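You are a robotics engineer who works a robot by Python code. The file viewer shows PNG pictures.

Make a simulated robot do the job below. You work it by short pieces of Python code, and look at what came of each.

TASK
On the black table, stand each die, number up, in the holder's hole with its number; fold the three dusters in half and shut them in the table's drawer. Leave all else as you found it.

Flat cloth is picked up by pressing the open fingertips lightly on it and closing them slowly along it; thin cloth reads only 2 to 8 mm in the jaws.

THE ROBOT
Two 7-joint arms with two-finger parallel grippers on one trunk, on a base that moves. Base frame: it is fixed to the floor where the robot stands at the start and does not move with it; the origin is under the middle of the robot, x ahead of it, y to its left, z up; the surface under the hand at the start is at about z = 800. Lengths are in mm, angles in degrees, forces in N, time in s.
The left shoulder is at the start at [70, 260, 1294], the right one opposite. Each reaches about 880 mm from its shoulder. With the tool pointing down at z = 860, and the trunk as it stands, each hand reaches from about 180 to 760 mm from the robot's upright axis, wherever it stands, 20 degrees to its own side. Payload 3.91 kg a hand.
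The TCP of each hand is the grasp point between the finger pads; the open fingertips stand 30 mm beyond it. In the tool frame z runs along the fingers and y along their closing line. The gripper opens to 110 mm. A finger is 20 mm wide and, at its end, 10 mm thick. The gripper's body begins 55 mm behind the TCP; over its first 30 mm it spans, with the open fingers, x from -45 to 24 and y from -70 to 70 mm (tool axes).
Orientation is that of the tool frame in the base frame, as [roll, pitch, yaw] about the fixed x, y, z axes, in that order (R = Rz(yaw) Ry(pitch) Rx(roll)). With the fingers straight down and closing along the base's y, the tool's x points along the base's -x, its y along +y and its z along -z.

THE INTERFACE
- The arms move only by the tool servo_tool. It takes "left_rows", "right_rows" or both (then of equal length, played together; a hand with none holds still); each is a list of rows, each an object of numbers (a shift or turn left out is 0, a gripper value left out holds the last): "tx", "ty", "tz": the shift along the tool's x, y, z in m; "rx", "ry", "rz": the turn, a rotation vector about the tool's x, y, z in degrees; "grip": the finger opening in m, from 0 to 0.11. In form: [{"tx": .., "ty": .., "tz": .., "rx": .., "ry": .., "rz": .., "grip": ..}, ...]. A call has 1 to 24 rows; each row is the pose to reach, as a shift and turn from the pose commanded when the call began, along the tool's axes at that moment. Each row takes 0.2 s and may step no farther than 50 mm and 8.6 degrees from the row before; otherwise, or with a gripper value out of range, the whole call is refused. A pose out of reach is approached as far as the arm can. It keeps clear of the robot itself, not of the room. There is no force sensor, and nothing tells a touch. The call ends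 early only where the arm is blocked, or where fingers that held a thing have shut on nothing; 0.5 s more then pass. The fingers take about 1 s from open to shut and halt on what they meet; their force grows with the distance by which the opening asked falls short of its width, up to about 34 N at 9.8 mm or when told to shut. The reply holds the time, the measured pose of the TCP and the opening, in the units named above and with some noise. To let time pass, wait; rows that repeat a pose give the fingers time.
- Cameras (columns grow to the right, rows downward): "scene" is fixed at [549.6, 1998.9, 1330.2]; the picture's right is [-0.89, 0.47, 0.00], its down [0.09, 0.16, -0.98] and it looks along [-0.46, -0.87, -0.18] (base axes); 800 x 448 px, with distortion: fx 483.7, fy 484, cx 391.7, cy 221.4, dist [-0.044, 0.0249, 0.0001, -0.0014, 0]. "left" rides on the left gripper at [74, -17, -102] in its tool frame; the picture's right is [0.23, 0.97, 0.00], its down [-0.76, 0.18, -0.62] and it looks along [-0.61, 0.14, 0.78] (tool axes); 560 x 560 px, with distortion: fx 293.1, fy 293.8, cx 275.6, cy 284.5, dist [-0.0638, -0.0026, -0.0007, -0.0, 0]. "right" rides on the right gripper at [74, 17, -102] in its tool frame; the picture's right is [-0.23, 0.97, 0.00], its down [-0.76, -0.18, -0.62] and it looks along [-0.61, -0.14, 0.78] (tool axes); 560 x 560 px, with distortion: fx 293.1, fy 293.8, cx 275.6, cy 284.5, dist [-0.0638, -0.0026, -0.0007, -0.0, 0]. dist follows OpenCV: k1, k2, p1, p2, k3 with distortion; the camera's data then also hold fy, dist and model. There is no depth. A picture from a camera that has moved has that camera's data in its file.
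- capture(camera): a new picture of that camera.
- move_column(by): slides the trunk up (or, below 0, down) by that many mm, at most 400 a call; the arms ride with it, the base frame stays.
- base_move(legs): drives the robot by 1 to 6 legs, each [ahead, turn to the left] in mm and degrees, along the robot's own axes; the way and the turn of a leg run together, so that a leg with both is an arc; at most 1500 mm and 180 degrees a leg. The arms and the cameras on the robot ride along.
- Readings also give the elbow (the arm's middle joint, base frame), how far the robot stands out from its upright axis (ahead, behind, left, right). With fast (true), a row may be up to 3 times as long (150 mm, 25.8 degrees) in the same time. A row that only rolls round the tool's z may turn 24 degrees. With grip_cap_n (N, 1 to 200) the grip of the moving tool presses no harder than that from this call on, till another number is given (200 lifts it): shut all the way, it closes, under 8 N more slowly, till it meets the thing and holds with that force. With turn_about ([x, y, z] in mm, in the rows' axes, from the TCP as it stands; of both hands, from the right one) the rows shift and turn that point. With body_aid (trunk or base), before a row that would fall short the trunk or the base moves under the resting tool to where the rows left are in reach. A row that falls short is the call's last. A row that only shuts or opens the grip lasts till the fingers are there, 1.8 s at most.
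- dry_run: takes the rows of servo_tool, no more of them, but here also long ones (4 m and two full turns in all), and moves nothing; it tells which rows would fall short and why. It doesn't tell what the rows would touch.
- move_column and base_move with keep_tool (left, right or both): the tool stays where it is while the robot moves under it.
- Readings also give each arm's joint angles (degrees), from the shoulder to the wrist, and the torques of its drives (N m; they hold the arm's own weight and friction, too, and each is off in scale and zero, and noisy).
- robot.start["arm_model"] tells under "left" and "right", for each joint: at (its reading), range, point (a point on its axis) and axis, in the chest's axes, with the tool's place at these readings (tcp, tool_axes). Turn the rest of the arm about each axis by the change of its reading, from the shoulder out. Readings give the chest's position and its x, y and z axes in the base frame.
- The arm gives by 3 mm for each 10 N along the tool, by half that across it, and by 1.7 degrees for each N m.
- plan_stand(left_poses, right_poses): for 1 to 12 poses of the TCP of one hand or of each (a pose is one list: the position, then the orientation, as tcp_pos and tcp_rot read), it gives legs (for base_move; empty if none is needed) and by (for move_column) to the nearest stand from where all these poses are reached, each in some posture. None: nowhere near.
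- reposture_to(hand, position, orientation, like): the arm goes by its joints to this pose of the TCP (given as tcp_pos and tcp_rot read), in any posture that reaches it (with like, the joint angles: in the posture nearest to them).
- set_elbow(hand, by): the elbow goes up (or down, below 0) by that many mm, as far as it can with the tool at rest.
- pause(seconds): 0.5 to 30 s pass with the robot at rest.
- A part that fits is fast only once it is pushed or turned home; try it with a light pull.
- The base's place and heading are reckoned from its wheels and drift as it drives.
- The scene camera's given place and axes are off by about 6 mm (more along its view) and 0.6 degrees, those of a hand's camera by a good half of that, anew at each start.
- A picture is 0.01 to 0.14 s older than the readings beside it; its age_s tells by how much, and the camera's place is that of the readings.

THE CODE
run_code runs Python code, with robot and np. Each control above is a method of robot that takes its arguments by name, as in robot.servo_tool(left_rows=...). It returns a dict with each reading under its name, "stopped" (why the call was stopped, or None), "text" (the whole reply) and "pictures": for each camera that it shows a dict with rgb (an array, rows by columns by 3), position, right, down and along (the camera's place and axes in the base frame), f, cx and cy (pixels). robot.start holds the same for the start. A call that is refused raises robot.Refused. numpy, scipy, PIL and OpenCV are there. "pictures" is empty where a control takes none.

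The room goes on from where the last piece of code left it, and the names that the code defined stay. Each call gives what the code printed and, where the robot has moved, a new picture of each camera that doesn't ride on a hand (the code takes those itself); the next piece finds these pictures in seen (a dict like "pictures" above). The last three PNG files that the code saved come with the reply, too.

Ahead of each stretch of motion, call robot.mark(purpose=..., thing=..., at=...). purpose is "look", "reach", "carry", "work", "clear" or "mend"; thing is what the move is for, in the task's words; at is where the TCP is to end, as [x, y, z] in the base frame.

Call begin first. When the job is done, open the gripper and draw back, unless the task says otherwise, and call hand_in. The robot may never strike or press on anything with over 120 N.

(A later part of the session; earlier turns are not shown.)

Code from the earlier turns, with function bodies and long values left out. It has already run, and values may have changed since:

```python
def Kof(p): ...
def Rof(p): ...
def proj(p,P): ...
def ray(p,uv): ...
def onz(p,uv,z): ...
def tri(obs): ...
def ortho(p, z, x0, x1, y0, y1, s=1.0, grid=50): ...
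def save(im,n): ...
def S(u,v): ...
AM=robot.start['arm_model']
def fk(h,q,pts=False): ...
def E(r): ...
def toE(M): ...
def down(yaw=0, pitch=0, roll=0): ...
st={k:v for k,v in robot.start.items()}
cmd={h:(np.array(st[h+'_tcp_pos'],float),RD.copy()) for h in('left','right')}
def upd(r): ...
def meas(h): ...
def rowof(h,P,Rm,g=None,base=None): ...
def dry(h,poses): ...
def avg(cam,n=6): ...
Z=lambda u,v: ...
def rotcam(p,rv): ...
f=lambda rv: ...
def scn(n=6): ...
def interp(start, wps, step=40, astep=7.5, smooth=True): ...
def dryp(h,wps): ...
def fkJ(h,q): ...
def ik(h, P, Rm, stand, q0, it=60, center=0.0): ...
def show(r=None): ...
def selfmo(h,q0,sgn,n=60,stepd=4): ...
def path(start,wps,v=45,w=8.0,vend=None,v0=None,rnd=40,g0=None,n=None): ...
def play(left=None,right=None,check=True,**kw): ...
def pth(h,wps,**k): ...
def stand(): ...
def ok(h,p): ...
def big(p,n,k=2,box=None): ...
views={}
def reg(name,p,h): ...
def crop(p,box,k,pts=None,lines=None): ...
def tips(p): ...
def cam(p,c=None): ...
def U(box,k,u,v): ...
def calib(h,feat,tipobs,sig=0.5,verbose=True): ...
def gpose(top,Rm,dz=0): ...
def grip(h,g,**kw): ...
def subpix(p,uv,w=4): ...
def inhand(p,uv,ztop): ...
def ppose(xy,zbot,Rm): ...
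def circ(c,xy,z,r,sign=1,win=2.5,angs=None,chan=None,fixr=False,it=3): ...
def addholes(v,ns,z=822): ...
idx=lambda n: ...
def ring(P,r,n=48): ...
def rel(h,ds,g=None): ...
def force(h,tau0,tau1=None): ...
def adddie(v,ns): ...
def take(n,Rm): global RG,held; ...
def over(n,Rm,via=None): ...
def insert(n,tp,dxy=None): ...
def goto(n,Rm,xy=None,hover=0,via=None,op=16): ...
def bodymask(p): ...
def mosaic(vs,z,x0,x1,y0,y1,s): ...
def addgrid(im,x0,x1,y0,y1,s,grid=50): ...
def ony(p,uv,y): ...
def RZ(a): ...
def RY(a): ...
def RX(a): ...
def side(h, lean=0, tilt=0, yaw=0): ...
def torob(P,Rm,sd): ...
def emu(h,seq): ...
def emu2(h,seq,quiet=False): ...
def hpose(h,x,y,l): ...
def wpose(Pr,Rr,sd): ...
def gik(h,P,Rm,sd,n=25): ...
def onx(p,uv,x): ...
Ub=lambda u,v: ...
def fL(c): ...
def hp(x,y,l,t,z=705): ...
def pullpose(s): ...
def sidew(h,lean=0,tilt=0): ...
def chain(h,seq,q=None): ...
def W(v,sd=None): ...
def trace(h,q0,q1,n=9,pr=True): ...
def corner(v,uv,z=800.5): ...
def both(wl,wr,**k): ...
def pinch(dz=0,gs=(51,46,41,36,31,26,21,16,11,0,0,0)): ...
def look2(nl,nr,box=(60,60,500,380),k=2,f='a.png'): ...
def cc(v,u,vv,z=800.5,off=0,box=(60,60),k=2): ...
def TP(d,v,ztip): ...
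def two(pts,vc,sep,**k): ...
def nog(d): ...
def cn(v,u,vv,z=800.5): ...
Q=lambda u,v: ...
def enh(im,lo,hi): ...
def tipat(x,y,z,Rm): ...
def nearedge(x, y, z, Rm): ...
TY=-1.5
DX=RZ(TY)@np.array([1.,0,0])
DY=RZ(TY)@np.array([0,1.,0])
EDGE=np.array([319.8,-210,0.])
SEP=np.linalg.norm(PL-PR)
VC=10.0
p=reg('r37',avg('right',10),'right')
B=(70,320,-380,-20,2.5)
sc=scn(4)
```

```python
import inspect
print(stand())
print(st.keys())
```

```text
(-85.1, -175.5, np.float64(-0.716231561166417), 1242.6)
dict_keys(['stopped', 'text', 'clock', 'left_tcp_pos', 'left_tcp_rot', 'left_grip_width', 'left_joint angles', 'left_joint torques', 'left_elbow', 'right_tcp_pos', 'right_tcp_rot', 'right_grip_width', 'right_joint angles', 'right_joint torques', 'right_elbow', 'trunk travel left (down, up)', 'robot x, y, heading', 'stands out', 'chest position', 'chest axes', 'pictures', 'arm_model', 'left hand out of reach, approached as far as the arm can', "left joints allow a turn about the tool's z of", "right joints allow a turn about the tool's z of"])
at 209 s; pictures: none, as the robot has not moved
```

```python
print(st['text'])
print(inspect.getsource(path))
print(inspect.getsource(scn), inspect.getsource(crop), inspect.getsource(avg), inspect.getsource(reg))
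s=scn(4)
save(crop(s,(0,0,800,448),1.5),'s.png')
look2('cl0','cr0',box=(0,0,560,560),k=1.3)
for h in ('left','right'):
    print(h, AM[h]['range'])
```

```text
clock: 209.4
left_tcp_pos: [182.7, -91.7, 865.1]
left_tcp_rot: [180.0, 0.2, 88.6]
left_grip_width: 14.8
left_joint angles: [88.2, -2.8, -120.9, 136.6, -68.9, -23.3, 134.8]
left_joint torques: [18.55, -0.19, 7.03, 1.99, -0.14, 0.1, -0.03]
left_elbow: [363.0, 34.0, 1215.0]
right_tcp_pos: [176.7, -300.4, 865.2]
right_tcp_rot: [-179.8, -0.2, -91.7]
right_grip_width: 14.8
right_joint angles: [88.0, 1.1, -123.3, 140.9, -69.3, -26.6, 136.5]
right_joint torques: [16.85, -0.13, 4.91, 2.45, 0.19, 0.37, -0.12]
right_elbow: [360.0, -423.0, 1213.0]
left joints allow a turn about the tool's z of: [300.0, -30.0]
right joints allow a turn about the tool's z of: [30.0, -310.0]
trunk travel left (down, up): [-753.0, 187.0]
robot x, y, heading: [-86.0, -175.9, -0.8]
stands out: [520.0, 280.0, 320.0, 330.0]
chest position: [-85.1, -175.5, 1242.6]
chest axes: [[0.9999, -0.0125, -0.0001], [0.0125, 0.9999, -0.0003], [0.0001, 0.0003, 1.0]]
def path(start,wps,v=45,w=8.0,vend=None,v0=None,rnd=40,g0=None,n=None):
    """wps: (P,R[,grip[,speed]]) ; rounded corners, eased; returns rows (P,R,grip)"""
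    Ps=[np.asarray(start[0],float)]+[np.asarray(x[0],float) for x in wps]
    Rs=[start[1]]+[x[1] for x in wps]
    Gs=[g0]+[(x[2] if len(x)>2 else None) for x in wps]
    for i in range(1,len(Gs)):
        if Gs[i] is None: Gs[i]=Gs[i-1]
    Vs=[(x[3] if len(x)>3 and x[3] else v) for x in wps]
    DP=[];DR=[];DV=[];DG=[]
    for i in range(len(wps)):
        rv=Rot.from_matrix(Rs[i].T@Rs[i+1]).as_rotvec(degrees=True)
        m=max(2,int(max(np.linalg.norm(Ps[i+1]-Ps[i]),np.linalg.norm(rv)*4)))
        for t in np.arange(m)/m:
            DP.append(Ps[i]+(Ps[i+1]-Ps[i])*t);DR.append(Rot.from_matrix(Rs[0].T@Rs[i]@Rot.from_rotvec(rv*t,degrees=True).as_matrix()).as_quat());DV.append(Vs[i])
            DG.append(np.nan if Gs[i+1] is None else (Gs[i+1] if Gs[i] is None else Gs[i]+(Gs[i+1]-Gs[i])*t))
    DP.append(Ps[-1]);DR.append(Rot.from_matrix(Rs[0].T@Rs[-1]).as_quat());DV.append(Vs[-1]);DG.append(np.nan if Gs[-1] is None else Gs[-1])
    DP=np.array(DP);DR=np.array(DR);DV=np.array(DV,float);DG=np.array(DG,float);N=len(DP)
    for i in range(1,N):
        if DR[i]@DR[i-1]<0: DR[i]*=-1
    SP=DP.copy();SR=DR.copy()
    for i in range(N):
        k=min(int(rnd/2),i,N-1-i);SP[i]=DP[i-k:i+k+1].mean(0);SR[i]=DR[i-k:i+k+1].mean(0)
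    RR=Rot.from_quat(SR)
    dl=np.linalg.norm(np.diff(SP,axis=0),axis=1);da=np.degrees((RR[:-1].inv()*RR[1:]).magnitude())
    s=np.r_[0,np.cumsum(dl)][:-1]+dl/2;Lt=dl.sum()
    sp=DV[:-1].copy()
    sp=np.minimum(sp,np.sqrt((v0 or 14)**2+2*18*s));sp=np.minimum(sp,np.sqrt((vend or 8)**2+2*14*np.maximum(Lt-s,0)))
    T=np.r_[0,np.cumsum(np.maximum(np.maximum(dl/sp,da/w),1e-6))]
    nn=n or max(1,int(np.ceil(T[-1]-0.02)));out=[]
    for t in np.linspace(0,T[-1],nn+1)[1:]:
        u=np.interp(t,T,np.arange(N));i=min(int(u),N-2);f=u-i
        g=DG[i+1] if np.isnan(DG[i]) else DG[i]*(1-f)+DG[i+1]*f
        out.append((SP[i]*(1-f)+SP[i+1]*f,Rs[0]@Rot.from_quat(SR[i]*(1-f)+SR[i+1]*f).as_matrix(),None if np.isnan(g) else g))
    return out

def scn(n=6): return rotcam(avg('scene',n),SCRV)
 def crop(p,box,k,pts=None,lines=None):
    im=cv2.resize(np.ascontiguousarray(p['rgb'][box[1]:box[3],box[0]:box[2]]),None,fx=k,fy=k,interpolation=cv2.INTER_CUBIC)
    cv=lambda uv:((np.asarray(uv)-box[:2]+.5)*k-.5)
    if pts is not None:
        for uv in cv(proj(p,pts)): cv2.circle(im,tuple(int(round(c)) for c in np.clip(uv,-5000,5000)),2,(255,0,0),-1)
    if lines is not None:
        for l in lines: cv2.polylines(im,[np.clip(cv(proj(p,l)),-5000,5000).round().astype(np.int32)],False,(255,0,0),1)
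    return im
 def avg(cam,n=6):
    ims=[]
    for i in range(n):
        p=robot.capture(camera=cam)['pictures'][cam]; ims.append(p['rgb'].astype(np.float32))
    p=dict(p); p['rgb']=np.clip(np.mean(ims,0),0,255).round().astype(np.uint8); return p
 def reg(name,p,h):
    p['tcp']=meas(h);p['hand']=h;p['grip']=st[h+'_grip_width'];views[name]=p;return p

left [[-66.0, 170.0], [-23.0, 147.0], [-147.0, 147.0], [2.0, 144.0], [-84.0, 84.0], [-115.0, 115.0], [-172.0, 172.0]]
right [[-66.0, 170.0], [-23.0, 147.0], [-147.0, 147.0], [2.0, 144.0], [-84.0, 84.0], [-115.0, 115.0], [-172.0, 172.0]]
at 209 s; pictures: s.png, a.png
```

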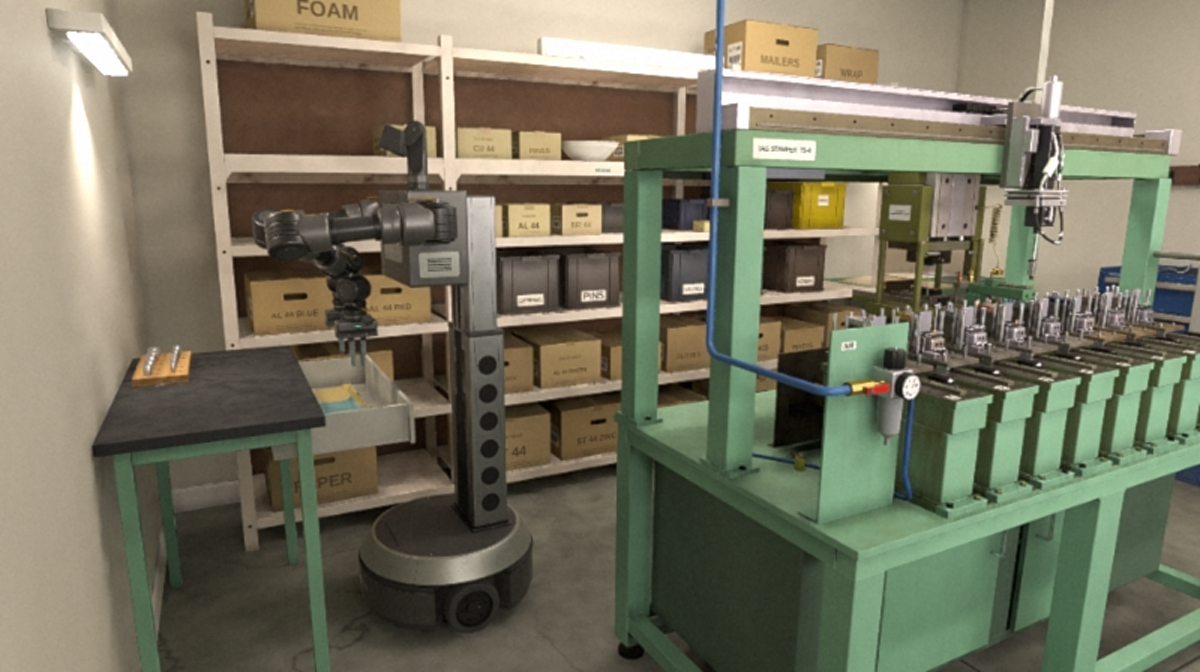

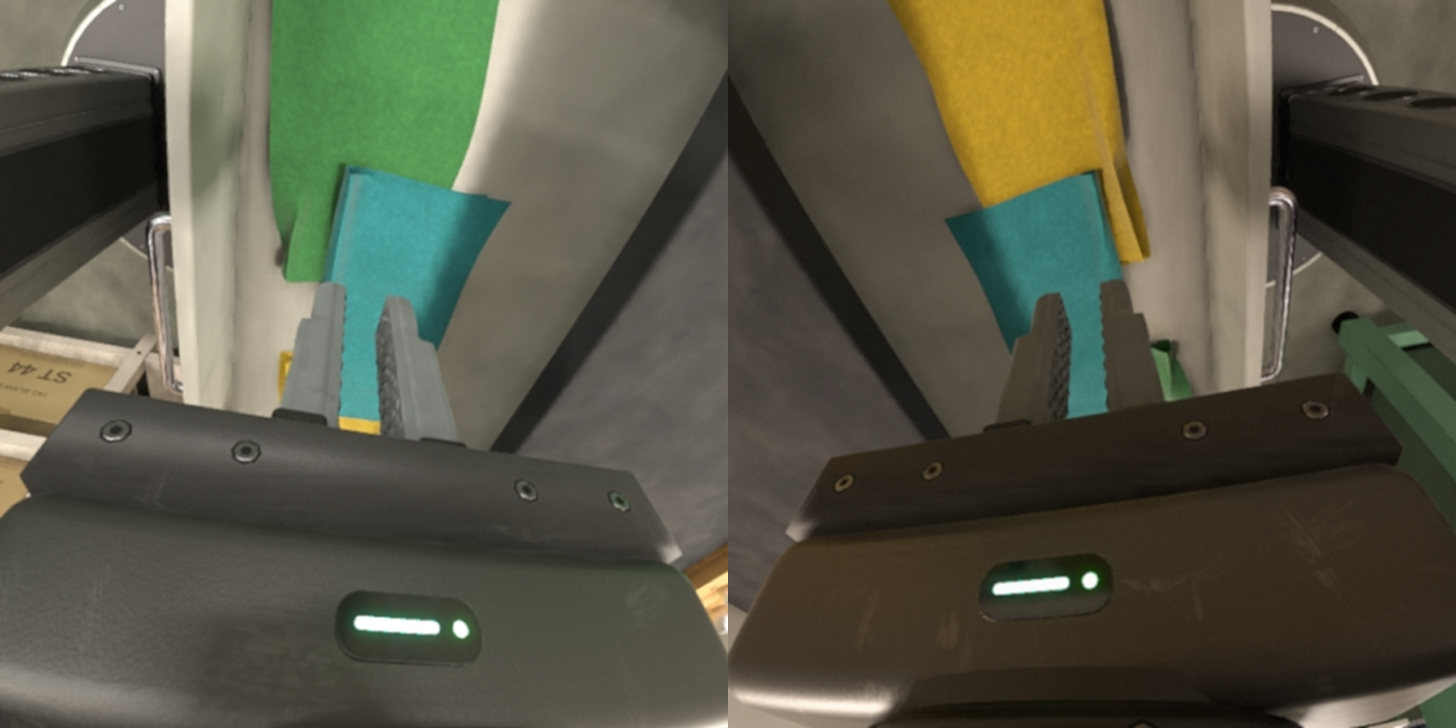

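```python
s=scn(3)
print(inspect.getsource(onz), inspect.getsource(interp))
for uv in [(630,655),(250,548),(560,500),(600,490),(700,672)]:
    print(uv, np.round(onz(s,np.array(uv)/1.5,0)))
# bar position check from the two hand cameras
L=cam(views['cl0']);R_=cam(views['cr0'])
bar=[EDGE+DX*(-279)+DY*v+[0,0,703.5] for v in np.linspace(-75,80,10)]
rim=[EDGE+DX*(-238)+DY*v+[0,0,761] for v in np.linspace(-300,310,30)]
save(np.hstack([crop(L,(60,100,260,340),3,lines=[np.array(bar),np.array(rim)]),crop(R_,(320,100,520,340),3,lines=[np.array(bar),np.array(rim)])]),'a.png')

def grip_pts(h,g=0):
    P=[]
    def box(x0,x1,y0,y1,z0,z1,n=7):
        for x in np.linspace(x0,x1,n):
            for y in np.linspace(y0,y1,n):
                for z in np.linspace(z0,z1,n): P.append((x,y,z))
    box(-45,24,-70,70,-85,-55);box(-50,40,-90,90,-140,-85)
    sy=-17 if h=='left' else 17
    box(50,100,sy-28,sy+28,-130,-85,4)
    box(-12,12,-g/2-20,g/2+20,-55,-10,5)
    return np.array(P)
def tclear(h,P,Rm,g=0):
    W=grip_pts(h,g)@Rm.T+P;d=(W-EDGE)@DX;z=W[:,2]
    dd=np.maximum(-d,0);dz=np.maximum(np.maximum(z-800,776-z),0)
    return np.hypot(dd,dz).min()
for h in('left','right'):
  s_=1 if h=='right' else -1
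  for yaw in (90,60,30,0):
    print(h,yaw,[ (lean,round(tclear(h,tipat(*(EDGE+DX*(-12))[:2],692,RZ(TY)@RY(-lean)@down(s_*yaw)),RZ(TY)@RY(-lean)@down(s_*yaw)))) for lean in (20,30,40,50,60,70)])
```

```text
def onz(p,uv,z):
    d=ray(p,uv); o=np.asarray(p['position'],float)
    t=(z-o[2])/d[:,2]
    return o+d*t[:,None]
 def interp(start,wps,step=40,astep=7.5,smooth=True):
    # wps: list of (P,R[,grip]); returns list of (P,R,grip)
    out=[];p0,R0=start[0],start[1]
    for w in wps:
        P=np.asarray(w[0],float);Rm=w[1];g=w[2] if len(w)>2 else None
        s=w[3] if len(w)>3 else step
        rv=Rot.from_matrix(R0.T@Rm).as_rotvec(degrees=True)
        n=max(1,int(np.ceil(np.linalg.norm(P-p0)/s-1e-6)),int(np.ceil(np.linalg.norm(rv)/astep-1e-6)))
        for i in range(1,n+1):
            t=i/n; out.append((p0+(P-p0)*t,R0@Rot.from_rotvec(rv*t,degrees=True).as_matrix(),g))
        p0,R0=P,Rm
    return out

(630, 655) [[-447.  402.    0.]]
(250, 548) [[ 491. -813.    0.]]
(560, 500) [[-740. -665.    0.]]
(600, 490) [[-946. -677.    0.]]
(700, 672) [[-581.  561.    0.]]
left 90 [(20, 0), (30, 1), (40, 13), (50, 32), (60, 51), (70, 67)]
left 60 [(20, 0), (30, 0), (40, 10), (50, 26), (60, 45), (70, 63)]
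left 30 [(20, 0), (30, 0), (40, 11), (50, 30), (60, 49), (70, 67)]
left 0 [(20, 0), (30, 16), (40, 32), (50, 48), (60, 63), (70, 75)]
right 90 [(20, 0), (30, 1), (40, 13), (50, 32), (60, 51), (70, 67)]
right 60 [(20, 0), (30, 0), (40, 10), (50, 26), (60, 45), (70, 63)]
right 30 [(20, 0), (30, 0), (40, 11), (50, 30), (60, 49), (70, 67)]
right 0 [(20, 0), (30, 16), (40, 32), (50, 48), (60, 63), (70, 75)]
at 209 s; pictures: a.png
```

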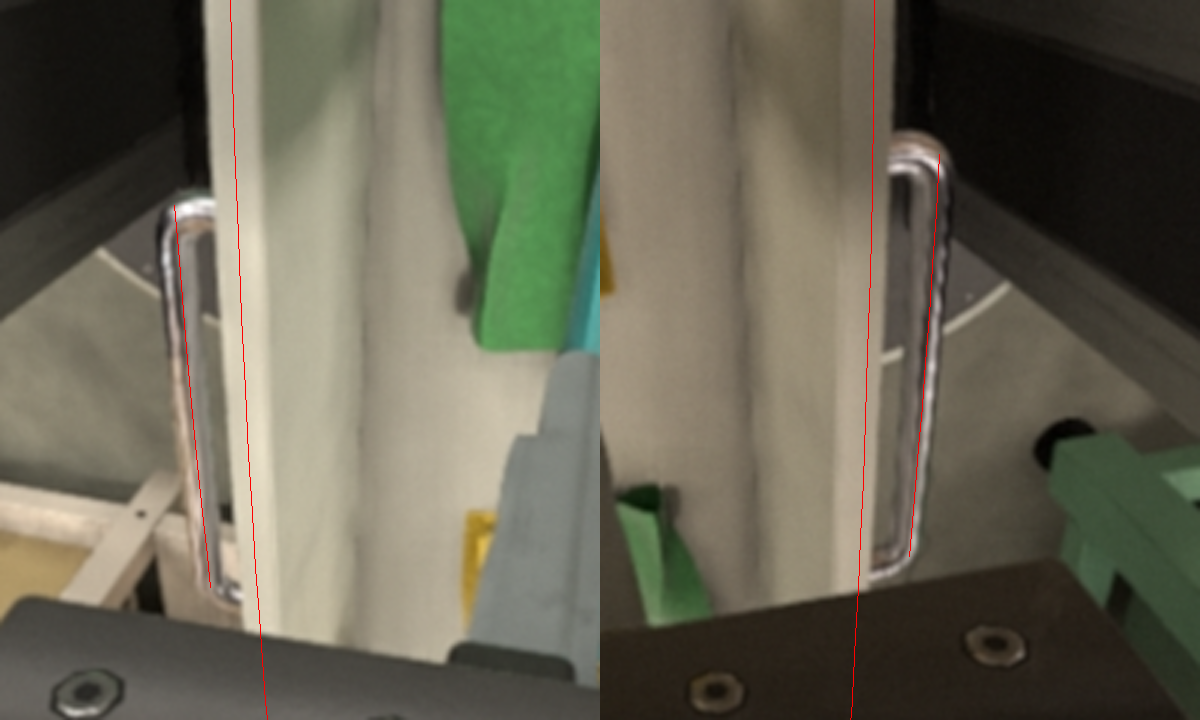

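```python
for a,b in [((117.3,171.7),(422.7,287.3)),((130.7,297.3),(432.7,151.7))]:
    X=tri([(L,a),(R_,b)]);X0=np.array(X[0] if isinstance(X,tuple) else X);print(X,(X0-EDGE)@DX,(X0-EDGE)@DY)
s0=stand()
def pushpose(h,d,v,lean,yaw=90,zt=692):
    s_=1 if h=='right' else -1
    Rm=RZ(TY)@RY(-lean)@down(s_*yaw)
    p=EDGE+DX*d+DY*v
    return tipat(p[0],p[1],zt,Rm),Rm
for back in (0,120,200):
  for dz in (0,):
    sd=(s0[0]-back,s0[1],s0[2],s0[3]+dz)
    for h,v in(('left',50),('right',-45)):
      for yaw,le in((90,50),(45,48),(0,36)):
        print('back',back,'dz',dz,'yaw',yaw,'lean',le)
        seq=[]
        if back: seq.append((cmd[h][0]-[back,0,0],cmd[h][1],sd))
        seq+=[(*pushpose(h,-305,v,0,90,800),sd),(*pushpose(h,-300,v,0,90),sd),(*pushpose(h,-150,v,le*.5,(90+yaw)/2),sd),(*pushpose(h,-12,v,le,yaw),sd)]
        emu2(h,seq,quiet=True)
```

```text
(array([  44.76340644, -124.02518137,  708.55784088]), [0.11113241098072402, 0.0833943082072025]) -277.19290376695903 78.74573851916907
(array([  40.46908488, -278.10548405,  706.0501125 ]), [0.357034723138632, 0.49571180576455864]) -277.4524016533437 -75.39417692271643
back 0 dz 0 yaw 90 lean 50
left left hand would fall short: row 1, 2, 3, 4 (row 1: the arm would meet the robot's body; short by 77.0 mm and 0.0 degrees; another posture of the arm reaches the last pose; with body_aid the robot looks for a place from w
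back 0 dz 0 yaw 45 lean 48
left left hand would fall short: row 1, 2, 3, 4 (row 1: the arm would meet the robot's body; short by 77.0 mm and 0.0 degrees; another posture of the arm reaches the last pose; with body_aid the robot looks for a place from w
back 0 dz 0 yaw 0 lean 36
left left hand would fall short: row 1, 2, 3, 4 (row 1: the arm would meet the robot's body; short by 77.0 mm and 0.0 degrees; another posture of the arm reaches the last pose; with body_aid the robot looks for a place from w
back 0 dz 0 yaw 90 lean 50
right right hand would fall short: row 1, 2, 3, 4 (row 1: joint 2, 4 at its end (1 is at the shoulder); short by 88.0 mm and 0.0 degrees; another posture of the arm reaches the last pose; with body_aid the robot looks for a pl
back 0 dz 0 yaw 45 lean 48
right right hand would fall short: row 1, 2, 3, 4 (row 1: joint 2, 4 at its end (1 is at the shoulder); short by 88.0 mm and 0.0 degrees; another posture of the arm reaches the last pose; with body_aid the robot looks for a pl
back 0 dz 0 yaw 0 lean 36
right right hand would fall short: row 1, 2, 3, 4 (row 1: joint 2, 4 at its end (1 is at the shoulder); short by 88.0 mm and 0.0 degrees; another posture of the arm reaches the last pose; with body_aid the robot looks for a pl
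back 120 dz 0 yaw 90 lean 50
left every row is in reach
back 120 dz 0 yaw 45 lean 48
left every row is in reach
back 120 dz 0 yaw 0 lean 36
left every row is in reach
back 120 dz 0 yaw 90 lean 50
right every row is in reach
back 120 dz 0 yaw 45 lean 48
right every row is in reach
back 120 dz 0 yaw 0 lean 36
right every row is in reach
back 200 dz 0 yaw 90 lean 50
left every row is in reach
back 200 dz 0 yaw 45 lean 48
left every row is in reach
back 200 dz 0 yaw 0 lean 36
left every row is in reach
back 200 dz 0 yaw 90 lean 50
right every row is in reach
back 200 dz 0 yaw 45 lean 48
right every row is in reach
back 200 dz 0 yaw 0 lean 36
right every row is in reach
at 209 s; pictures: scene
```

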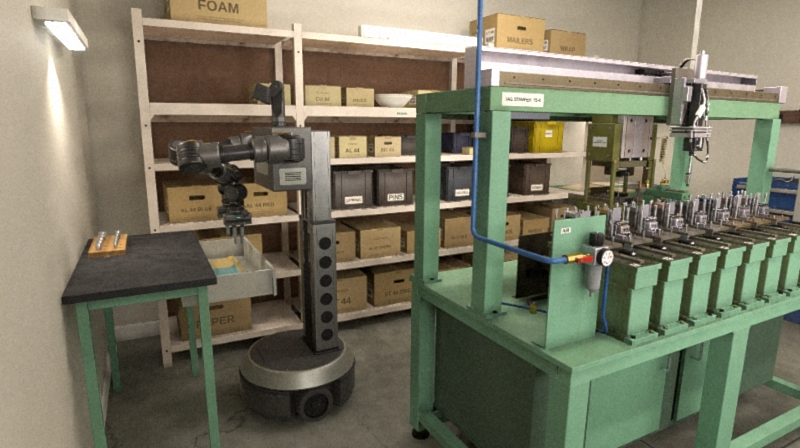

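```python
ZB=704.0
def barpose(dbar,v,lean,e=13,t=11,lift=0):
    Rm=sidew('left',lean);Lr=np.radians(lean)
    d=dbar-(6+t)*np.cos(Lr)+e*np.sin(Lr); z=ZB-(6+t)*np.sin(Lr)-e*np.cos(Lr)+lift
    p=EDGE+DX*d+DY*v
    return tipat(p[0],p[1],z,Rm),Rm
for back in (150,175):
    sd=(s0[0]-back,s0[1],s0[2],s0[3])
    seq=[(cmd['left'][0]-[back,0,0],cmd['left'][1],sd),(*barpose(-292,45,5,lift=40),sd),(*barpose(-288,45,5),sd)]
    seq+=[(*barpose(d,45,np.interp(d,[-278,-60],[5,54])),sd) for d in (-278,-220,-160,-110,-60,0)]
    emu2('left',seq)
for d in (-278,-220,-160,-110,-60,-30,0,4):
    P,Rm=barpose(d,45,np.interp(d,[-278,-60],[5,54]))
    W=grip_pts('left')@Rm.T+P;dd=(W-EDGE)@DX-(d+40)
    pc=np.hypot(np.maximum(np.maximum(-dd,dd-12),0),np.maximum(W[:,2]-761,0)).min()
    print(d,'table clear',round(tclear('left',P,Rm)),'panel clear',round(pc),P.round())
```

```text
left every row is in reach
   [33, -93, 865] -0.716231561166417 q=[89, -3, -121, 136, -68, -23, 135] e=0 m=8 elb=[213, 30, 1218]
   [11, -157, 759] -0.716231561166417 q=[72, -15, -129, 116, -69, -34, 131] e=0 m=8 elb=[174, -39, 1115]
   [15, -157, 719] -0.716231561166417 q=[67, -12, -131, 108, -66, -37, 122] e=0 m=11 elb=[165, -21, 1080]
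   [25, -157, 719] -0.716231561166417 q=[67, -10, -129, 107, -66, -36, 119] e=0 m=13 elb=[167, -12, 1080]
   [80, -159, 715] -0.716231561166417 q=[67, -12, -131, 103, -70, -46, 121] e=0 m=11 elb=[165, -21, 1080]
   [138, -160, 710] -0.716231561166417 q=[65, -13, -134, 96, -72, -56, 120] e=0 m=10 elb=[159, -25, 1072]
   [187, -162, 705] -0.716231561166417 q=[64, -12, -135, 88, -68, -65, 115] e=0 m=11 elb=[153, -22, 1060]
   [237, -163, 700] -0.716231561166417 q=[63, -13, -141, 79, -57, -72, 107] e=0 m=6 elb=[148, -27, 1054]
   [297, -164, 700] -0.716231561166417 q=[67, -14, -146, 72, -42, -62, 96] e=0 m=1 elb=[160, -28, 1076]
left every row is in reach
   [8, -93, 865] -0.716231561166417 q=[89, -3, -121, 136, -68, -23, 135] e=0 m=8 elb=[188, 30, 1218]
   [11, -157, 759] -0.716231561166417 q=[74, -12, -128, 113, -67, -32, 125] e=0 m=11 elb=[157, -21, 1121]
   [15, -157, 719] -0.716231561166417 q=[68, -10, -129, 106, -64, -35, 116] e=0 m=13 elb=[147, -7, 1087]
   [25, -157, 719] -0.716231561166417 q=[68, -8, -128, 105, -64, -34, 114] e=0 m=15 elb=[149, 1, 1087]
   [80, -159, 715] -0.716231561166417 q=[68, -9, -130, 101, -66, -44, 114] e=0 m=14 elb=[147, -6, 1086]
   [138, -160, 710] -0.716231561166417 q=[67, -10, -132, 94, -66, -55, 111] e=0 m=13 elb=[142, -8, 1077]
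   [187, -162, 705] -0.716231561166417 q=[65, -10, -134, 86, -60, -64, 105] e=0 m=13 elb=[137, -7, 1068]
   [237, -163, 700] -0.716231561166417 q=[64, -12, -141, 77, -48, -69, 98] e=0 m=6 elb=[131, -17, 1062]
   [297, -164, 700] -0.716231561166417 q=[67, -13, -145, 68, -35, -59, 89] e=0 m=2 elb=[138, -20, 1078]
-278 table clear 215 panel clear 19 [  25. -157.  719.]
-220 table clear 184 panel clear 30 [  80. -159.  715.]
-160 table clear 152 panel clear 46 [ 138. -160.  710.]
-110 table clear 120 panel clear 56 [ 187. -162.  705.]
-60 table clear 87 panel clear 60 [ 237. -163.  700.]
-30 table clear 57 panel clear 60 [ 267. -164.  700.]
0 table clear 27 panel clear 60 [ 297. -164.  700.]
4 table clear 23 panel clear 60 [ 301. -164.  700.]
at 209 s; pictures: scene
```

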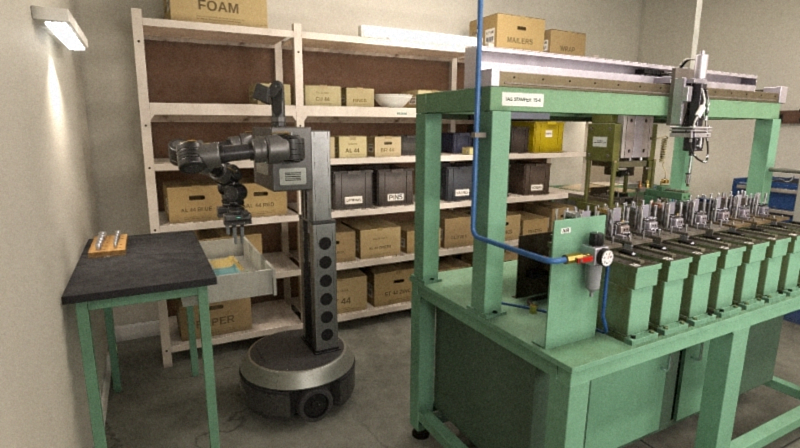

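```python
def barpose(dbar,v,lean,tilt=0,e=13,t=11,lift=0):
    Rm=sidew('left',lean,tilt);Lr=np.radians(lean)
    d=dbar-(6+t)*np.cos(Lr)+e*np.sin(Lr); z=ZB-(6+t)*np.sin(Lr)-e*np.cos(Lr)+lift
    p=EDGE+DX*d+DY*v
    return tipat(p[0],p[1],z,Rm),Rm
def clr(d,P,Rm):
    W=grip_pts('left')@Rm.T+P;dd=(W-EDGE)@DX-(d+40)
    return round(tclear('left',P,Rm)),round(np.hypot(np.maximum(np.maximum(-dd,dd-12),0),np.maximum(W[:,2]-761,0)).min())
back=170;sd=(s0[0]-back,s0[1],s0[2],s0[3])
for ti in (15,25):
    seq=[(cmd['left'][0]-[back,0,0],cmd['left'][1],sd),(*barpose(-294,35,10,ti,lift=40),sd),(*barpose(-288,35,10,ti),sd)]
    ds=(-278,-220,-160,-110,-60,-30,4)
    pp=[barpose(d,35,np.interp(d,[-278,-20],[10,54]),ti) for d in ds]
    seq+=[(*p,sd) for p in pp]
    emu2('left',seq);print([clr(d,*p) for d,p in zip(ds,pp)])
```

```text
left every row is in reach
   [13, -93, 865] -0.716231561166417 q=[89, -3, -121, 136, -68, -23, 135] e=0 m=8 elb=[193, 30, 1218]
   [8, -159, 757] -0.716231561166417 q=[67, 0, -126, 120, -57, -53, 109] e=0 m=21 elb=[160, 56, 1080]
   [14, -159, 717] -0.716231561166417 q=[62, 5, -126, 113, -47, -53, 93] e=0 m=21 elb=[143, 85, 1047]
   [24, -159, 717] -0.716231561166417 q=[61, 6, -124, 112, -47, -52, 90] e=0 m=23 elb=[143, 93, 1046]
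   [80, -161, 713] -0.716231561166417 q=[62, 7, -125, 108, -38, -57, 79] e=0 m=22 elb=[145, 104, 1051]
   [138, -162, 709] -0.716231561166417 q=[64, 7, -130, 102, -22, -61, 65] e=0 m=17 elb=[151, 104, 1061]
   [188, -164, 706] -0.716231561166417 q=[66, 5, -137, 96, -7, -62, 57] e=0 m=10 elb=[156, 91, 1070]
   [238, -165, 702] -0.716231561166417 q=[67, 2, -144, 88, 5, -61, 51] e=0 m=3 elb=[157, 72, 1072]
   [268, -166, 700] -0.716231561166417 q=[66, 0, -147, 81, 12, -61, 46] e=0 m=0 elb=[153, 65, 1065]
   [302, -167, 700] -0.716231561166417 q=[65, 1, -144, 75, 12, -56, 44] e=0 m=3 elb=[150, 67, 1059]
[(221, 14), (182, 23), (142, 35), (108, 46), (70, 54), (47, 56), (16, 56)]
left every row is in reach
   [13, -93, 865] -0.716231561166417 q=[89, -3, -121, 136, -68, -23, 135] e=0 m=8 elb=[193, 30, 1218]
   [8, -154, 755] -0.716231561166417 q=[58, 17, -120, 122, -32, -56, 71] e=0 m=22 elb=[125, 168, 1035]
   [14, -154, 715] -0.716231561166417 q=[53, 20, -119, 115, -23, -52, 57] e=0 m=28 elb=[102, 182, 1010]
   [24, -155, 715] -0.716231561166417 q=[53, 20, -118, 114, -24, -51, 57] e=0 m=29 elb=[102, 184, 1011]
   [80, -156, 712] -0.716231561166417 q=[53, 21, -118, 109, -12, -52, 42] e=0 m=29 elb=[100, 192, 1013]
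   [139, -158, 708] -0.716231561166417 q=[53, 21, -120, 103, 4, -51, 27] e=0 m=27 elb=[101, 190, 1013]
   [189, -159, 704] -0.716231561166417 q=[53, 19, -122, 96, 15, -48, 17] e=0 m=25 elb=[103, 180, 1011]
   [239, -160, 701] -0.716231561166417 q=[53, 17, -123, 86, 24, -44, 10] e=0 m=24 elb=[102, 166, 1005]
   [269, -161, 699] -0.716231561166417 q=[51, 15, -123, 80, 29, -40, 6] e=0 m=24 elb=[99, 155, 998]
   [304, -162, 699] -0.716231561166417 q=[51, 14, -120, 73, 26, -36, 7] e=0 m=27 elb=[101, 145, 998]
[(219, 5), (177, 14), (134, 27), (100, 37), (64, 47), (40, 53), (8, 53)]
at 209 s; pictures: scene
```

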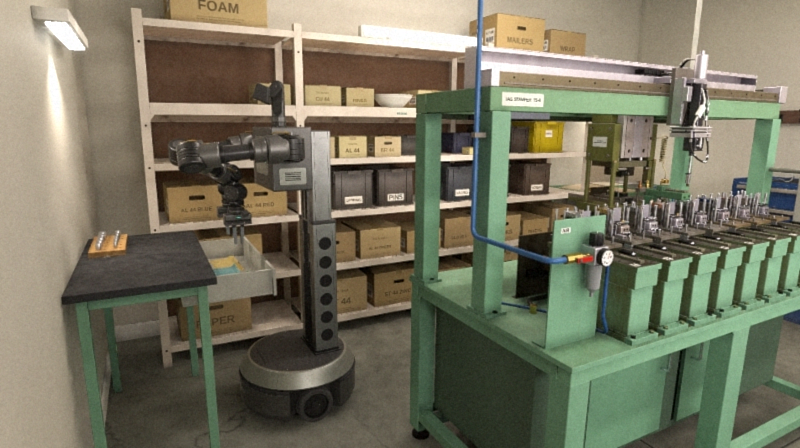

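```python
def barpose0(dbar,v,lean,tilt=0,yaw=0,e=14,t=10,lift=0):
    Rm=RZ(TY+yaw)@RY(-lean)@RX(-tilt)@down(0);Lr=np.radians(lean)
    d=dbar-(6+t)*np.cos(Lr)+e*np.sin(Lr); z=ZB-(6+t)*np.sin(Lr)-e*np.cos(Lr)+lift
    p=EDGE+DX*d+DY*v
    return tipat(p[0],p[1],z,Rm),Rm
print(barpose0(0,0,30,15)[1][:,2])
for back in (170,):
  sd=(s0[0]-back,s0[1],s0[2],s0[3])
  for ti,l0 in ((0,15),(12,15),(12,25)):
    seq=[(cmd['left'][0]-[back,0,0],cmd['left'][1],sd),(*barpose0(-298,35,l0,ti,yaw=-12,lift=40),sd),(*barpose0(-290,35,l0,ti),sd)]
    ds=(-278,-220,-160,-110,-60,-30,4)
    pp=[barpose0(d,35,np.interp(d,[-278,-20],[l0,42]),ti) for d in ds]
    seq+=[(*p,sd) for p in pp]
    emu2('left',seq);print([clr(d,*p) for d,p in zip(ds,pp)])
```

```text
[ 0.47602232 -0.27137285 -0.8365163 ]
left left hand would fall short: row 2, 3, 4, 5, 6 (row 2: joint 5, 7 at its end (1 is at the shoulder); short by 65.0 mm and 40.0 degrees; another posture of the arm reaches the last pose; with body_aid the robot looks for a
   [13, -93, 865] -0.716231561166417 q=[89, -3, -121, 136, -68, -23, 135] e=0 m=8 elb=[193, 30, 1218]
   [3, -165, 755] -0.716231561166417 q=[57, -8, -116, 114, -84, -53, 172] e=168 m=0 elb=[121, 2, 1029]
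   [11, -167, 715] -0.716231561166417 q=[34, 0, -89, 99, -84, -71, 172] e=88 m=0 elb=[31, 49, 930]
   [23, -167, 715] -0.716231561166417 q=[-2, -4, -37, 103, -84, -103, 118] e=0 m=0 elb=[-172, 40, 866]
   [80, -169, 713] -0.716231561166417 q=[14, 3, -53, 98, -77, -94, 130] e=0 m=7 elb=[-75, 80, 878]
   [139, -170, 711] -0.716231561166417 q=[33, 8, -77, 93, -64, -82, 140] e=0 m=20 elb=[31, 104, 929]
   [189, -172, 709] -0.716231561166417 q=[44, 8, -92, 88, -48, -74, 138] e=0 m=31 elb=[82, 104, 971]
   [238, -173, 707] -0.716231561166417 q=[52, 7, -102, 82, -35, -69, 135] e=0 m=30 elb=[111, 93, 1002]
   [268, -174, 706] -0.716231561166417 q=[54, 5, -107, 78, -28, -66, 132] e=0 m=28 elb=[121, 85, 1013]
   [302, -175, 705] -0.716231561166417 q=[56, 4, -107, 72, -25, -61, 129] e=0 m=27 elb=[126, 75, 1020]
[(268, 36), (218, 43), (167, 51), (124, 57), (81, 59), (55, 60), (22, 60)]
left left hand would fall short: row 2 (row 2: joint 5, 7 at its end (1 is at the shoulder); short by 25.0 mm and 16.0 degrees; another posture of the arm reaches the last pose; with body_aid the robot looks for a place from 
   [13, -93, 865] -0.716231561166417 q=[89, -3, -121, 136, -68, -23, 135] e=0 m=8 elb=[193, 30, 1218]
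   [5, -159, 755] -0.716231561166417 q=[45, 10, -97, 119, -84, -62, 172] e=29 m=0 elb=[81, 115, 971]
   [12, -161, 715] -0.716231561166417 q=[37, 12, -93, 111, -76, -69, 172] e=0 m=0 elb=[44, 128, 941]
   [24, -161, 715] -0.716231561166417 q=[38, 12, -92, 110, -73, -68, 168] e=0 m=4 elb=[47, 132, 944]
   [81, -162, 713] -0.716231561166417 q=[42, 15, -95, 106, -53, -67, 150] e=0 m=22 elb=[67, 150, 964]
   [140, -164, 710] -0.716231561166417 q=[48, 16, -103, 101, -35, -65, 137] e=0 m=35 elb=[93, 153, 990]
   [189, -165, 708] -0.716231561166417 q=[53, 15, -108, 95, -22, -61, 130] e=0 m=38 elb=[109, 148, 1008]
   [239, -167, 706] -0.716231561166417 q=[55, 13, -112, 88, -12, -57, 124] e=0 m=35 elb=[121, 137, 1020]
   [269, -167, 705] -0.716231561166417 q=[56, 12, -114, 83, -7, -55, 120] e=0 m=33 elb=[124, 129, 1023]
   [303, -168, 705] -0.716231561166417 q=[56, 11, -112, 77, -7, -50, 118] e=0 m=34 elb=[126, 121, 1024]
[(264, 26), (213, 33), (160, 40), (115, 45), (71, 51), (45, 54), (16, 55)]
left left hand would fall short: row 2 (row 2: joint 5, 7 at its end (1 is at the shoulder); short by 39.0 mm and 24.0 degrees; another posture of the arm reaches the last pose; with body_aid the robot looks for a place from 
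   [13, -93, 865] -0.716231561166417 q=[89, -3, -121, 136, -68, -23, 135] e=0 m=8 elb=[193, 30, 1218]
   [4, -158, 751] -0.716231561166417 q=[37, 12, -95, 120, -84, -78, 172] e=6 m=0 elb=[44, 128, 941]
   [10, -161, 711] -0.716231561166417 q=[42, 10, -108, 111, -61, -80, 170] e=0 m=2 elb=[63, 117, 954]
   [22, -161, 711] -0.716231561166417 q=[43, 11, -109, 111, -55, -78, 165] e=0 m=7 elb=[71, 123, 962]
   [80, -162, 710] -0.716231561166417 q=[54, 9, -119, 107, -39, -72, 159] e=0 m=13 elb=[115, 114, 1008]
   [139, -164, 708] -0.716231561166417 q=[60, 8, -124, 101, -27, -66, 153] e=0 m=19 elb=[137, 109, 1038]
   [189, -165, 707] -0.716231561166417 q=[63, 8, -126, 95, -19, -62, 146] e=0 m=21 elb=[146, 106, 1052]
   [239, -167, 706] -0.716231561166417 q=[64, 7, -127, 88, -14, -57, 141] e=0 m=20 elb=[149, 102, 1058]
   [269, -167, 705] -0.716231561166417 q=[63, 7, -126, 83, -10, -54, 137] e=0 m=21 elb=[149, 101, 1057]
   [303, -168, 705] -0.716231561166417 q=[63, 7, -124, 77, -10, -49, 133] e=0 m=23 elb=[148, 98, 1055]
[(275, 37), (221, 41), (165, 45), (119, 49), (73, 52), (46, 54), (16, 55)]
at 209 s; pictures: scene
```

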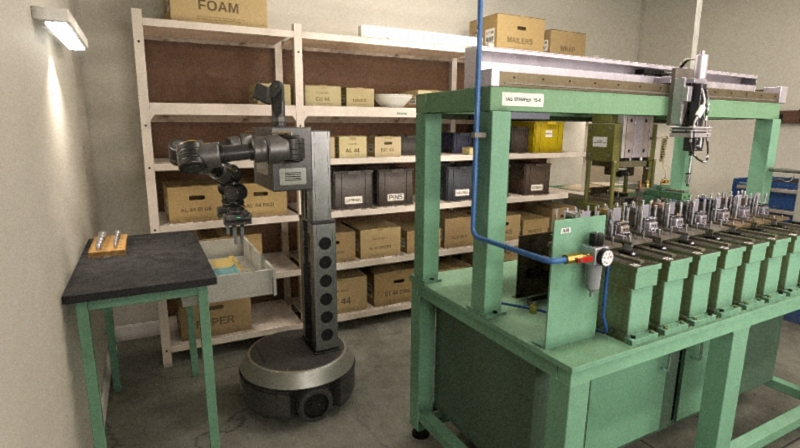

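```python
robot.mark(purpose='reach',thing="the table's drawer (handle)",at=[13,-90,865])
r=robot.base_move(legs=[[-170,0]]);upd(r);print(r['stopped'])
for h in('left','right'): cmd[h]=meas(h)
print(stand(),cmd['left'][0],cmd['right'][0])
look2('cl1','cr1',box=(0,0,560,380),k=1.4)
L=cam(views['cl1']);R_=cam(views['cr1'])
bar=np.array([EDGE+DX*(-278)+DY*v+[0,0,704] for v in np.linspace(-75,79,10)])
edge=np.array([EDGE+DY*v+[0,0,800] for v in np.linspace(-400,400,30)])
save(np.hstack([crop(L,(240,100,560,340),2.4,lines=[bar,edge]),crop(R_,(0,100,320,340),2.4,lines=[bar,edge])]),'b.png')
```

```text
None
(-253.9, -174.7, np.float64(-0.7334192629676027), 1242.6) [ 13.1 -90.7 864. ] [   7.1 -299.5  864.1]
at 211 s; pictures: scene, a.png, b.png
```

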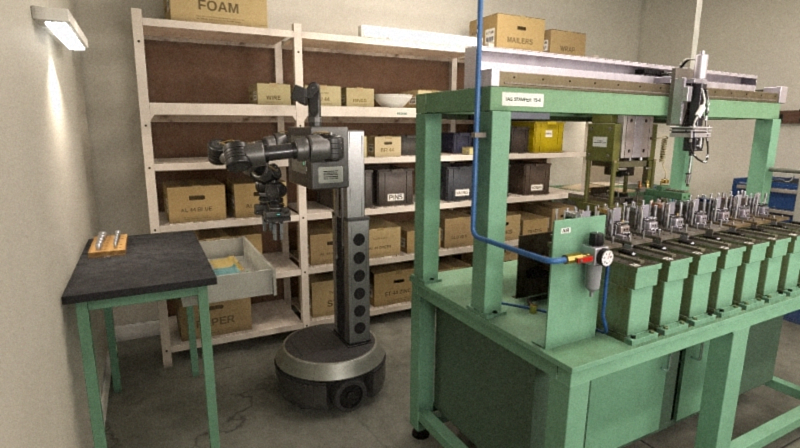

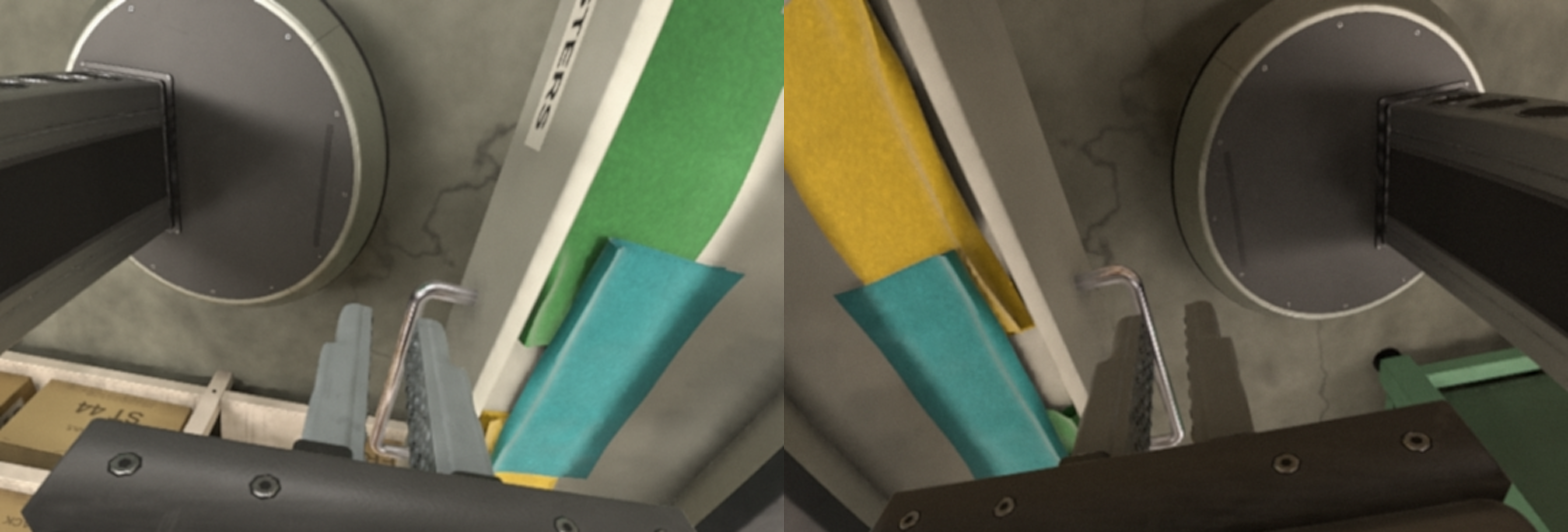

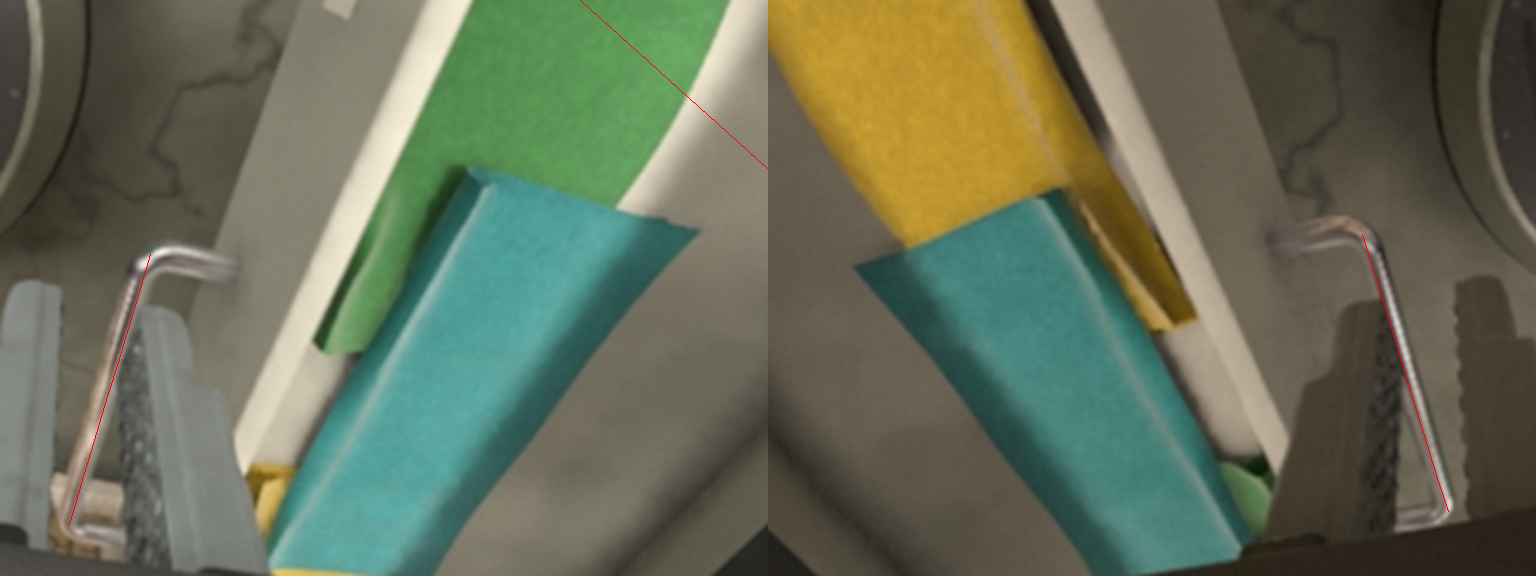

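```python
P0,R0=views['cl1']['tcp']
for nm,uv in [('tip outer',(186,316)),('tip inner',(146,307)),('step inner',(197,388)),('step outer',(222,396))]:
    u=np.array(uv)/2.4+[240,100];dr=R0.T@ray(L,u)[0];o=R0.T@(np.array(L['position'])-P0)
    print(nm,(o+dr*(10-o[0])/dr[0]).round(1))
for nm,V,uv in [('L',L,np.array([(134,285),(100,400),(72,495)])/2.4+[240,100]),('R',R_,np.array([(1376-768,250),(1408-768,365),(1447-768,490)])/2.4+[0,100])]:
    print(nm,((onz(V,uv,704)-EDGE)@DX).round(1))
TI=8;VB=38
ln=lambda d: np.interp(d,[-285,-30],[8,56])
bp=lambda d,**k: barpose(d,VB,ln(d),TI,e=11,**k)
reach=pth('left',[(*bp(-300,lift=55),0),(*bp(-292),0)],vend=18,rnd=50)
print(len(reach),ok('left',reach))
def pushrows(start):
    return path(start,[(*bp(d),0,sp) for d,sp in((-278,16),(-220,30),(-160,30),(-100,30),(-60,26),(-30,18),(-12,10),(3,6))],v0=16,vend=4,rnd=10,g0=0)
push=pushrows(reach[-1][:2]);print(len(push),[int(round((p[0]-EDGE)@DX)) for p in push])
allr=reach+push
print(ok('left',allr[::2]+[allr[-1]]))
print([clr(d,*bp(d)) for d in(-280,-200,-100,-30,0,5)])
emu2('left',[(p[0],p[1],stand()) for p in allr[2::3]+[allr[-1]]])
```

```text
tip outer [10.  18.2 27.5]
tip inner [10.   9.6 27.7]
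step inner [10.  17.1  0.6]
step outer [10.  21.6 -0.4]
L [-280.4 -280.3 -280.2]
R [-281.6 -280.5 -281.1]
5 (True, 'every row is in reach')
15 [-295, -267, -239, -210, -182, -154, -126, -101, -79, -62, -50, -40, -33, -28, -22]
(True, 'every row is in reach')
[(223, 20), (174, 35), (109, 56), (58, 61), (28, 61), (23, 61)]
left every row is in reach
   [3, -153, 780] -0.7334192629676027 q=[74, -9, -127, 122, -67, -42, 129] e=0 m=14 elb=[168, -4, 1122]
   [26, -160, 720] -0.7334192629676027 q=[65, -4, -127, 110, -59, -47, 109] e=0 m=19 elb=[153, 32, 1069]
   [111, -162, 713] -0.7334192629676027 q=[65, -2, -128, 102, -54, -59, 98] e=0 m=19 elb=[154, 44, 1068]
   [195, -165, 706] -0.7334192629676027 q=[68, -4, -138, 92, -33, -67, 83] e=0 m=9 elb=[157, 35, 1078]
   [259, -166, 701] -0.7334192629676027 q=[67, -7, -147, 81, -15, -69, 74] e=3 m=0 elb=[153, 16, 1075]
   [288, -167, 700] -0.7334192629676027 q=[67, -6, -147, 76, -9, -65, 67] e=2 m=0 elb=[152, 21, 1072]
   [299, -167, 700] -0.7334192629676027 q=[67, -6, -146, 74, -8, -63, 64] e=0 m=1 elb=[152, 25, 1070]
at 211 s; pictures: scene
```

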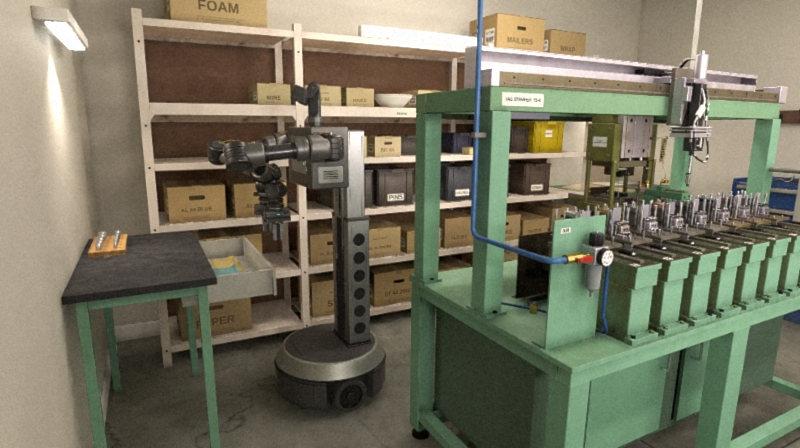

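```python
TI=11
ln=lambda d: np.interp(d,[-285,-20],[9,57])
bp=lambda d,**k: barpose(d,VB,ln(d),TI,e=14,t=10,**k)
print([clr(d,*bp(d)) for d in(-280,-200,-100,-30,0,5)])
reach=pth('left',[(*bp(-301,lift=55),0),(*bp(-293),0)],v=38,vend=12,rnd=50)
push=[(*bp(d),0) for d in(-285,-275,-259,-236,-208,-178,-148,-118,-90,-66,-46,-30,-18,-10,-4,0,3)]
allr=reach+push
o=ok('left',allr);print(len(allr),o)
assert o[0]
robot.mark(purpose='reach',thing="the table's drawer (handle)",at=reach[-1][0].round().tolist())
play(left=reach);tau0=st['left_joint torques']
robot.mark(purpose='work',thing="the table's drawer",at=push[-1][0].round().tolist())
play(left=push)
print('force',force('left',tau0))
look2('cl2','cr2',box=(0,0,560,400),k=1.4)
save(crop(scn(4),(50,180,330,400),4),'s.png')
```

```text
[(223, 16), (171, 30), (104, 52), (52, 57), (25, 57), (20, 57)]
23 (True, 'every row is in reach')
left at [   8.5 -158.2  717. ] err [-1.3 -0.1  0.2] rot err [ 0.  -0.2 -0.2] g 0.0 q [63, 0, -127, 112, -55, -50, 104]
left at [ 297.6 -166.   699.9] err [-4.7 -0.2  0.9] rot err [ 0.   0.3 -0.1] g 0.0 q [62, 1, -141, 74, 13, -61, 38]
force [-14.1   0.8  -8.8]
at 217 s; pictures: scene, a.png, s.png
```

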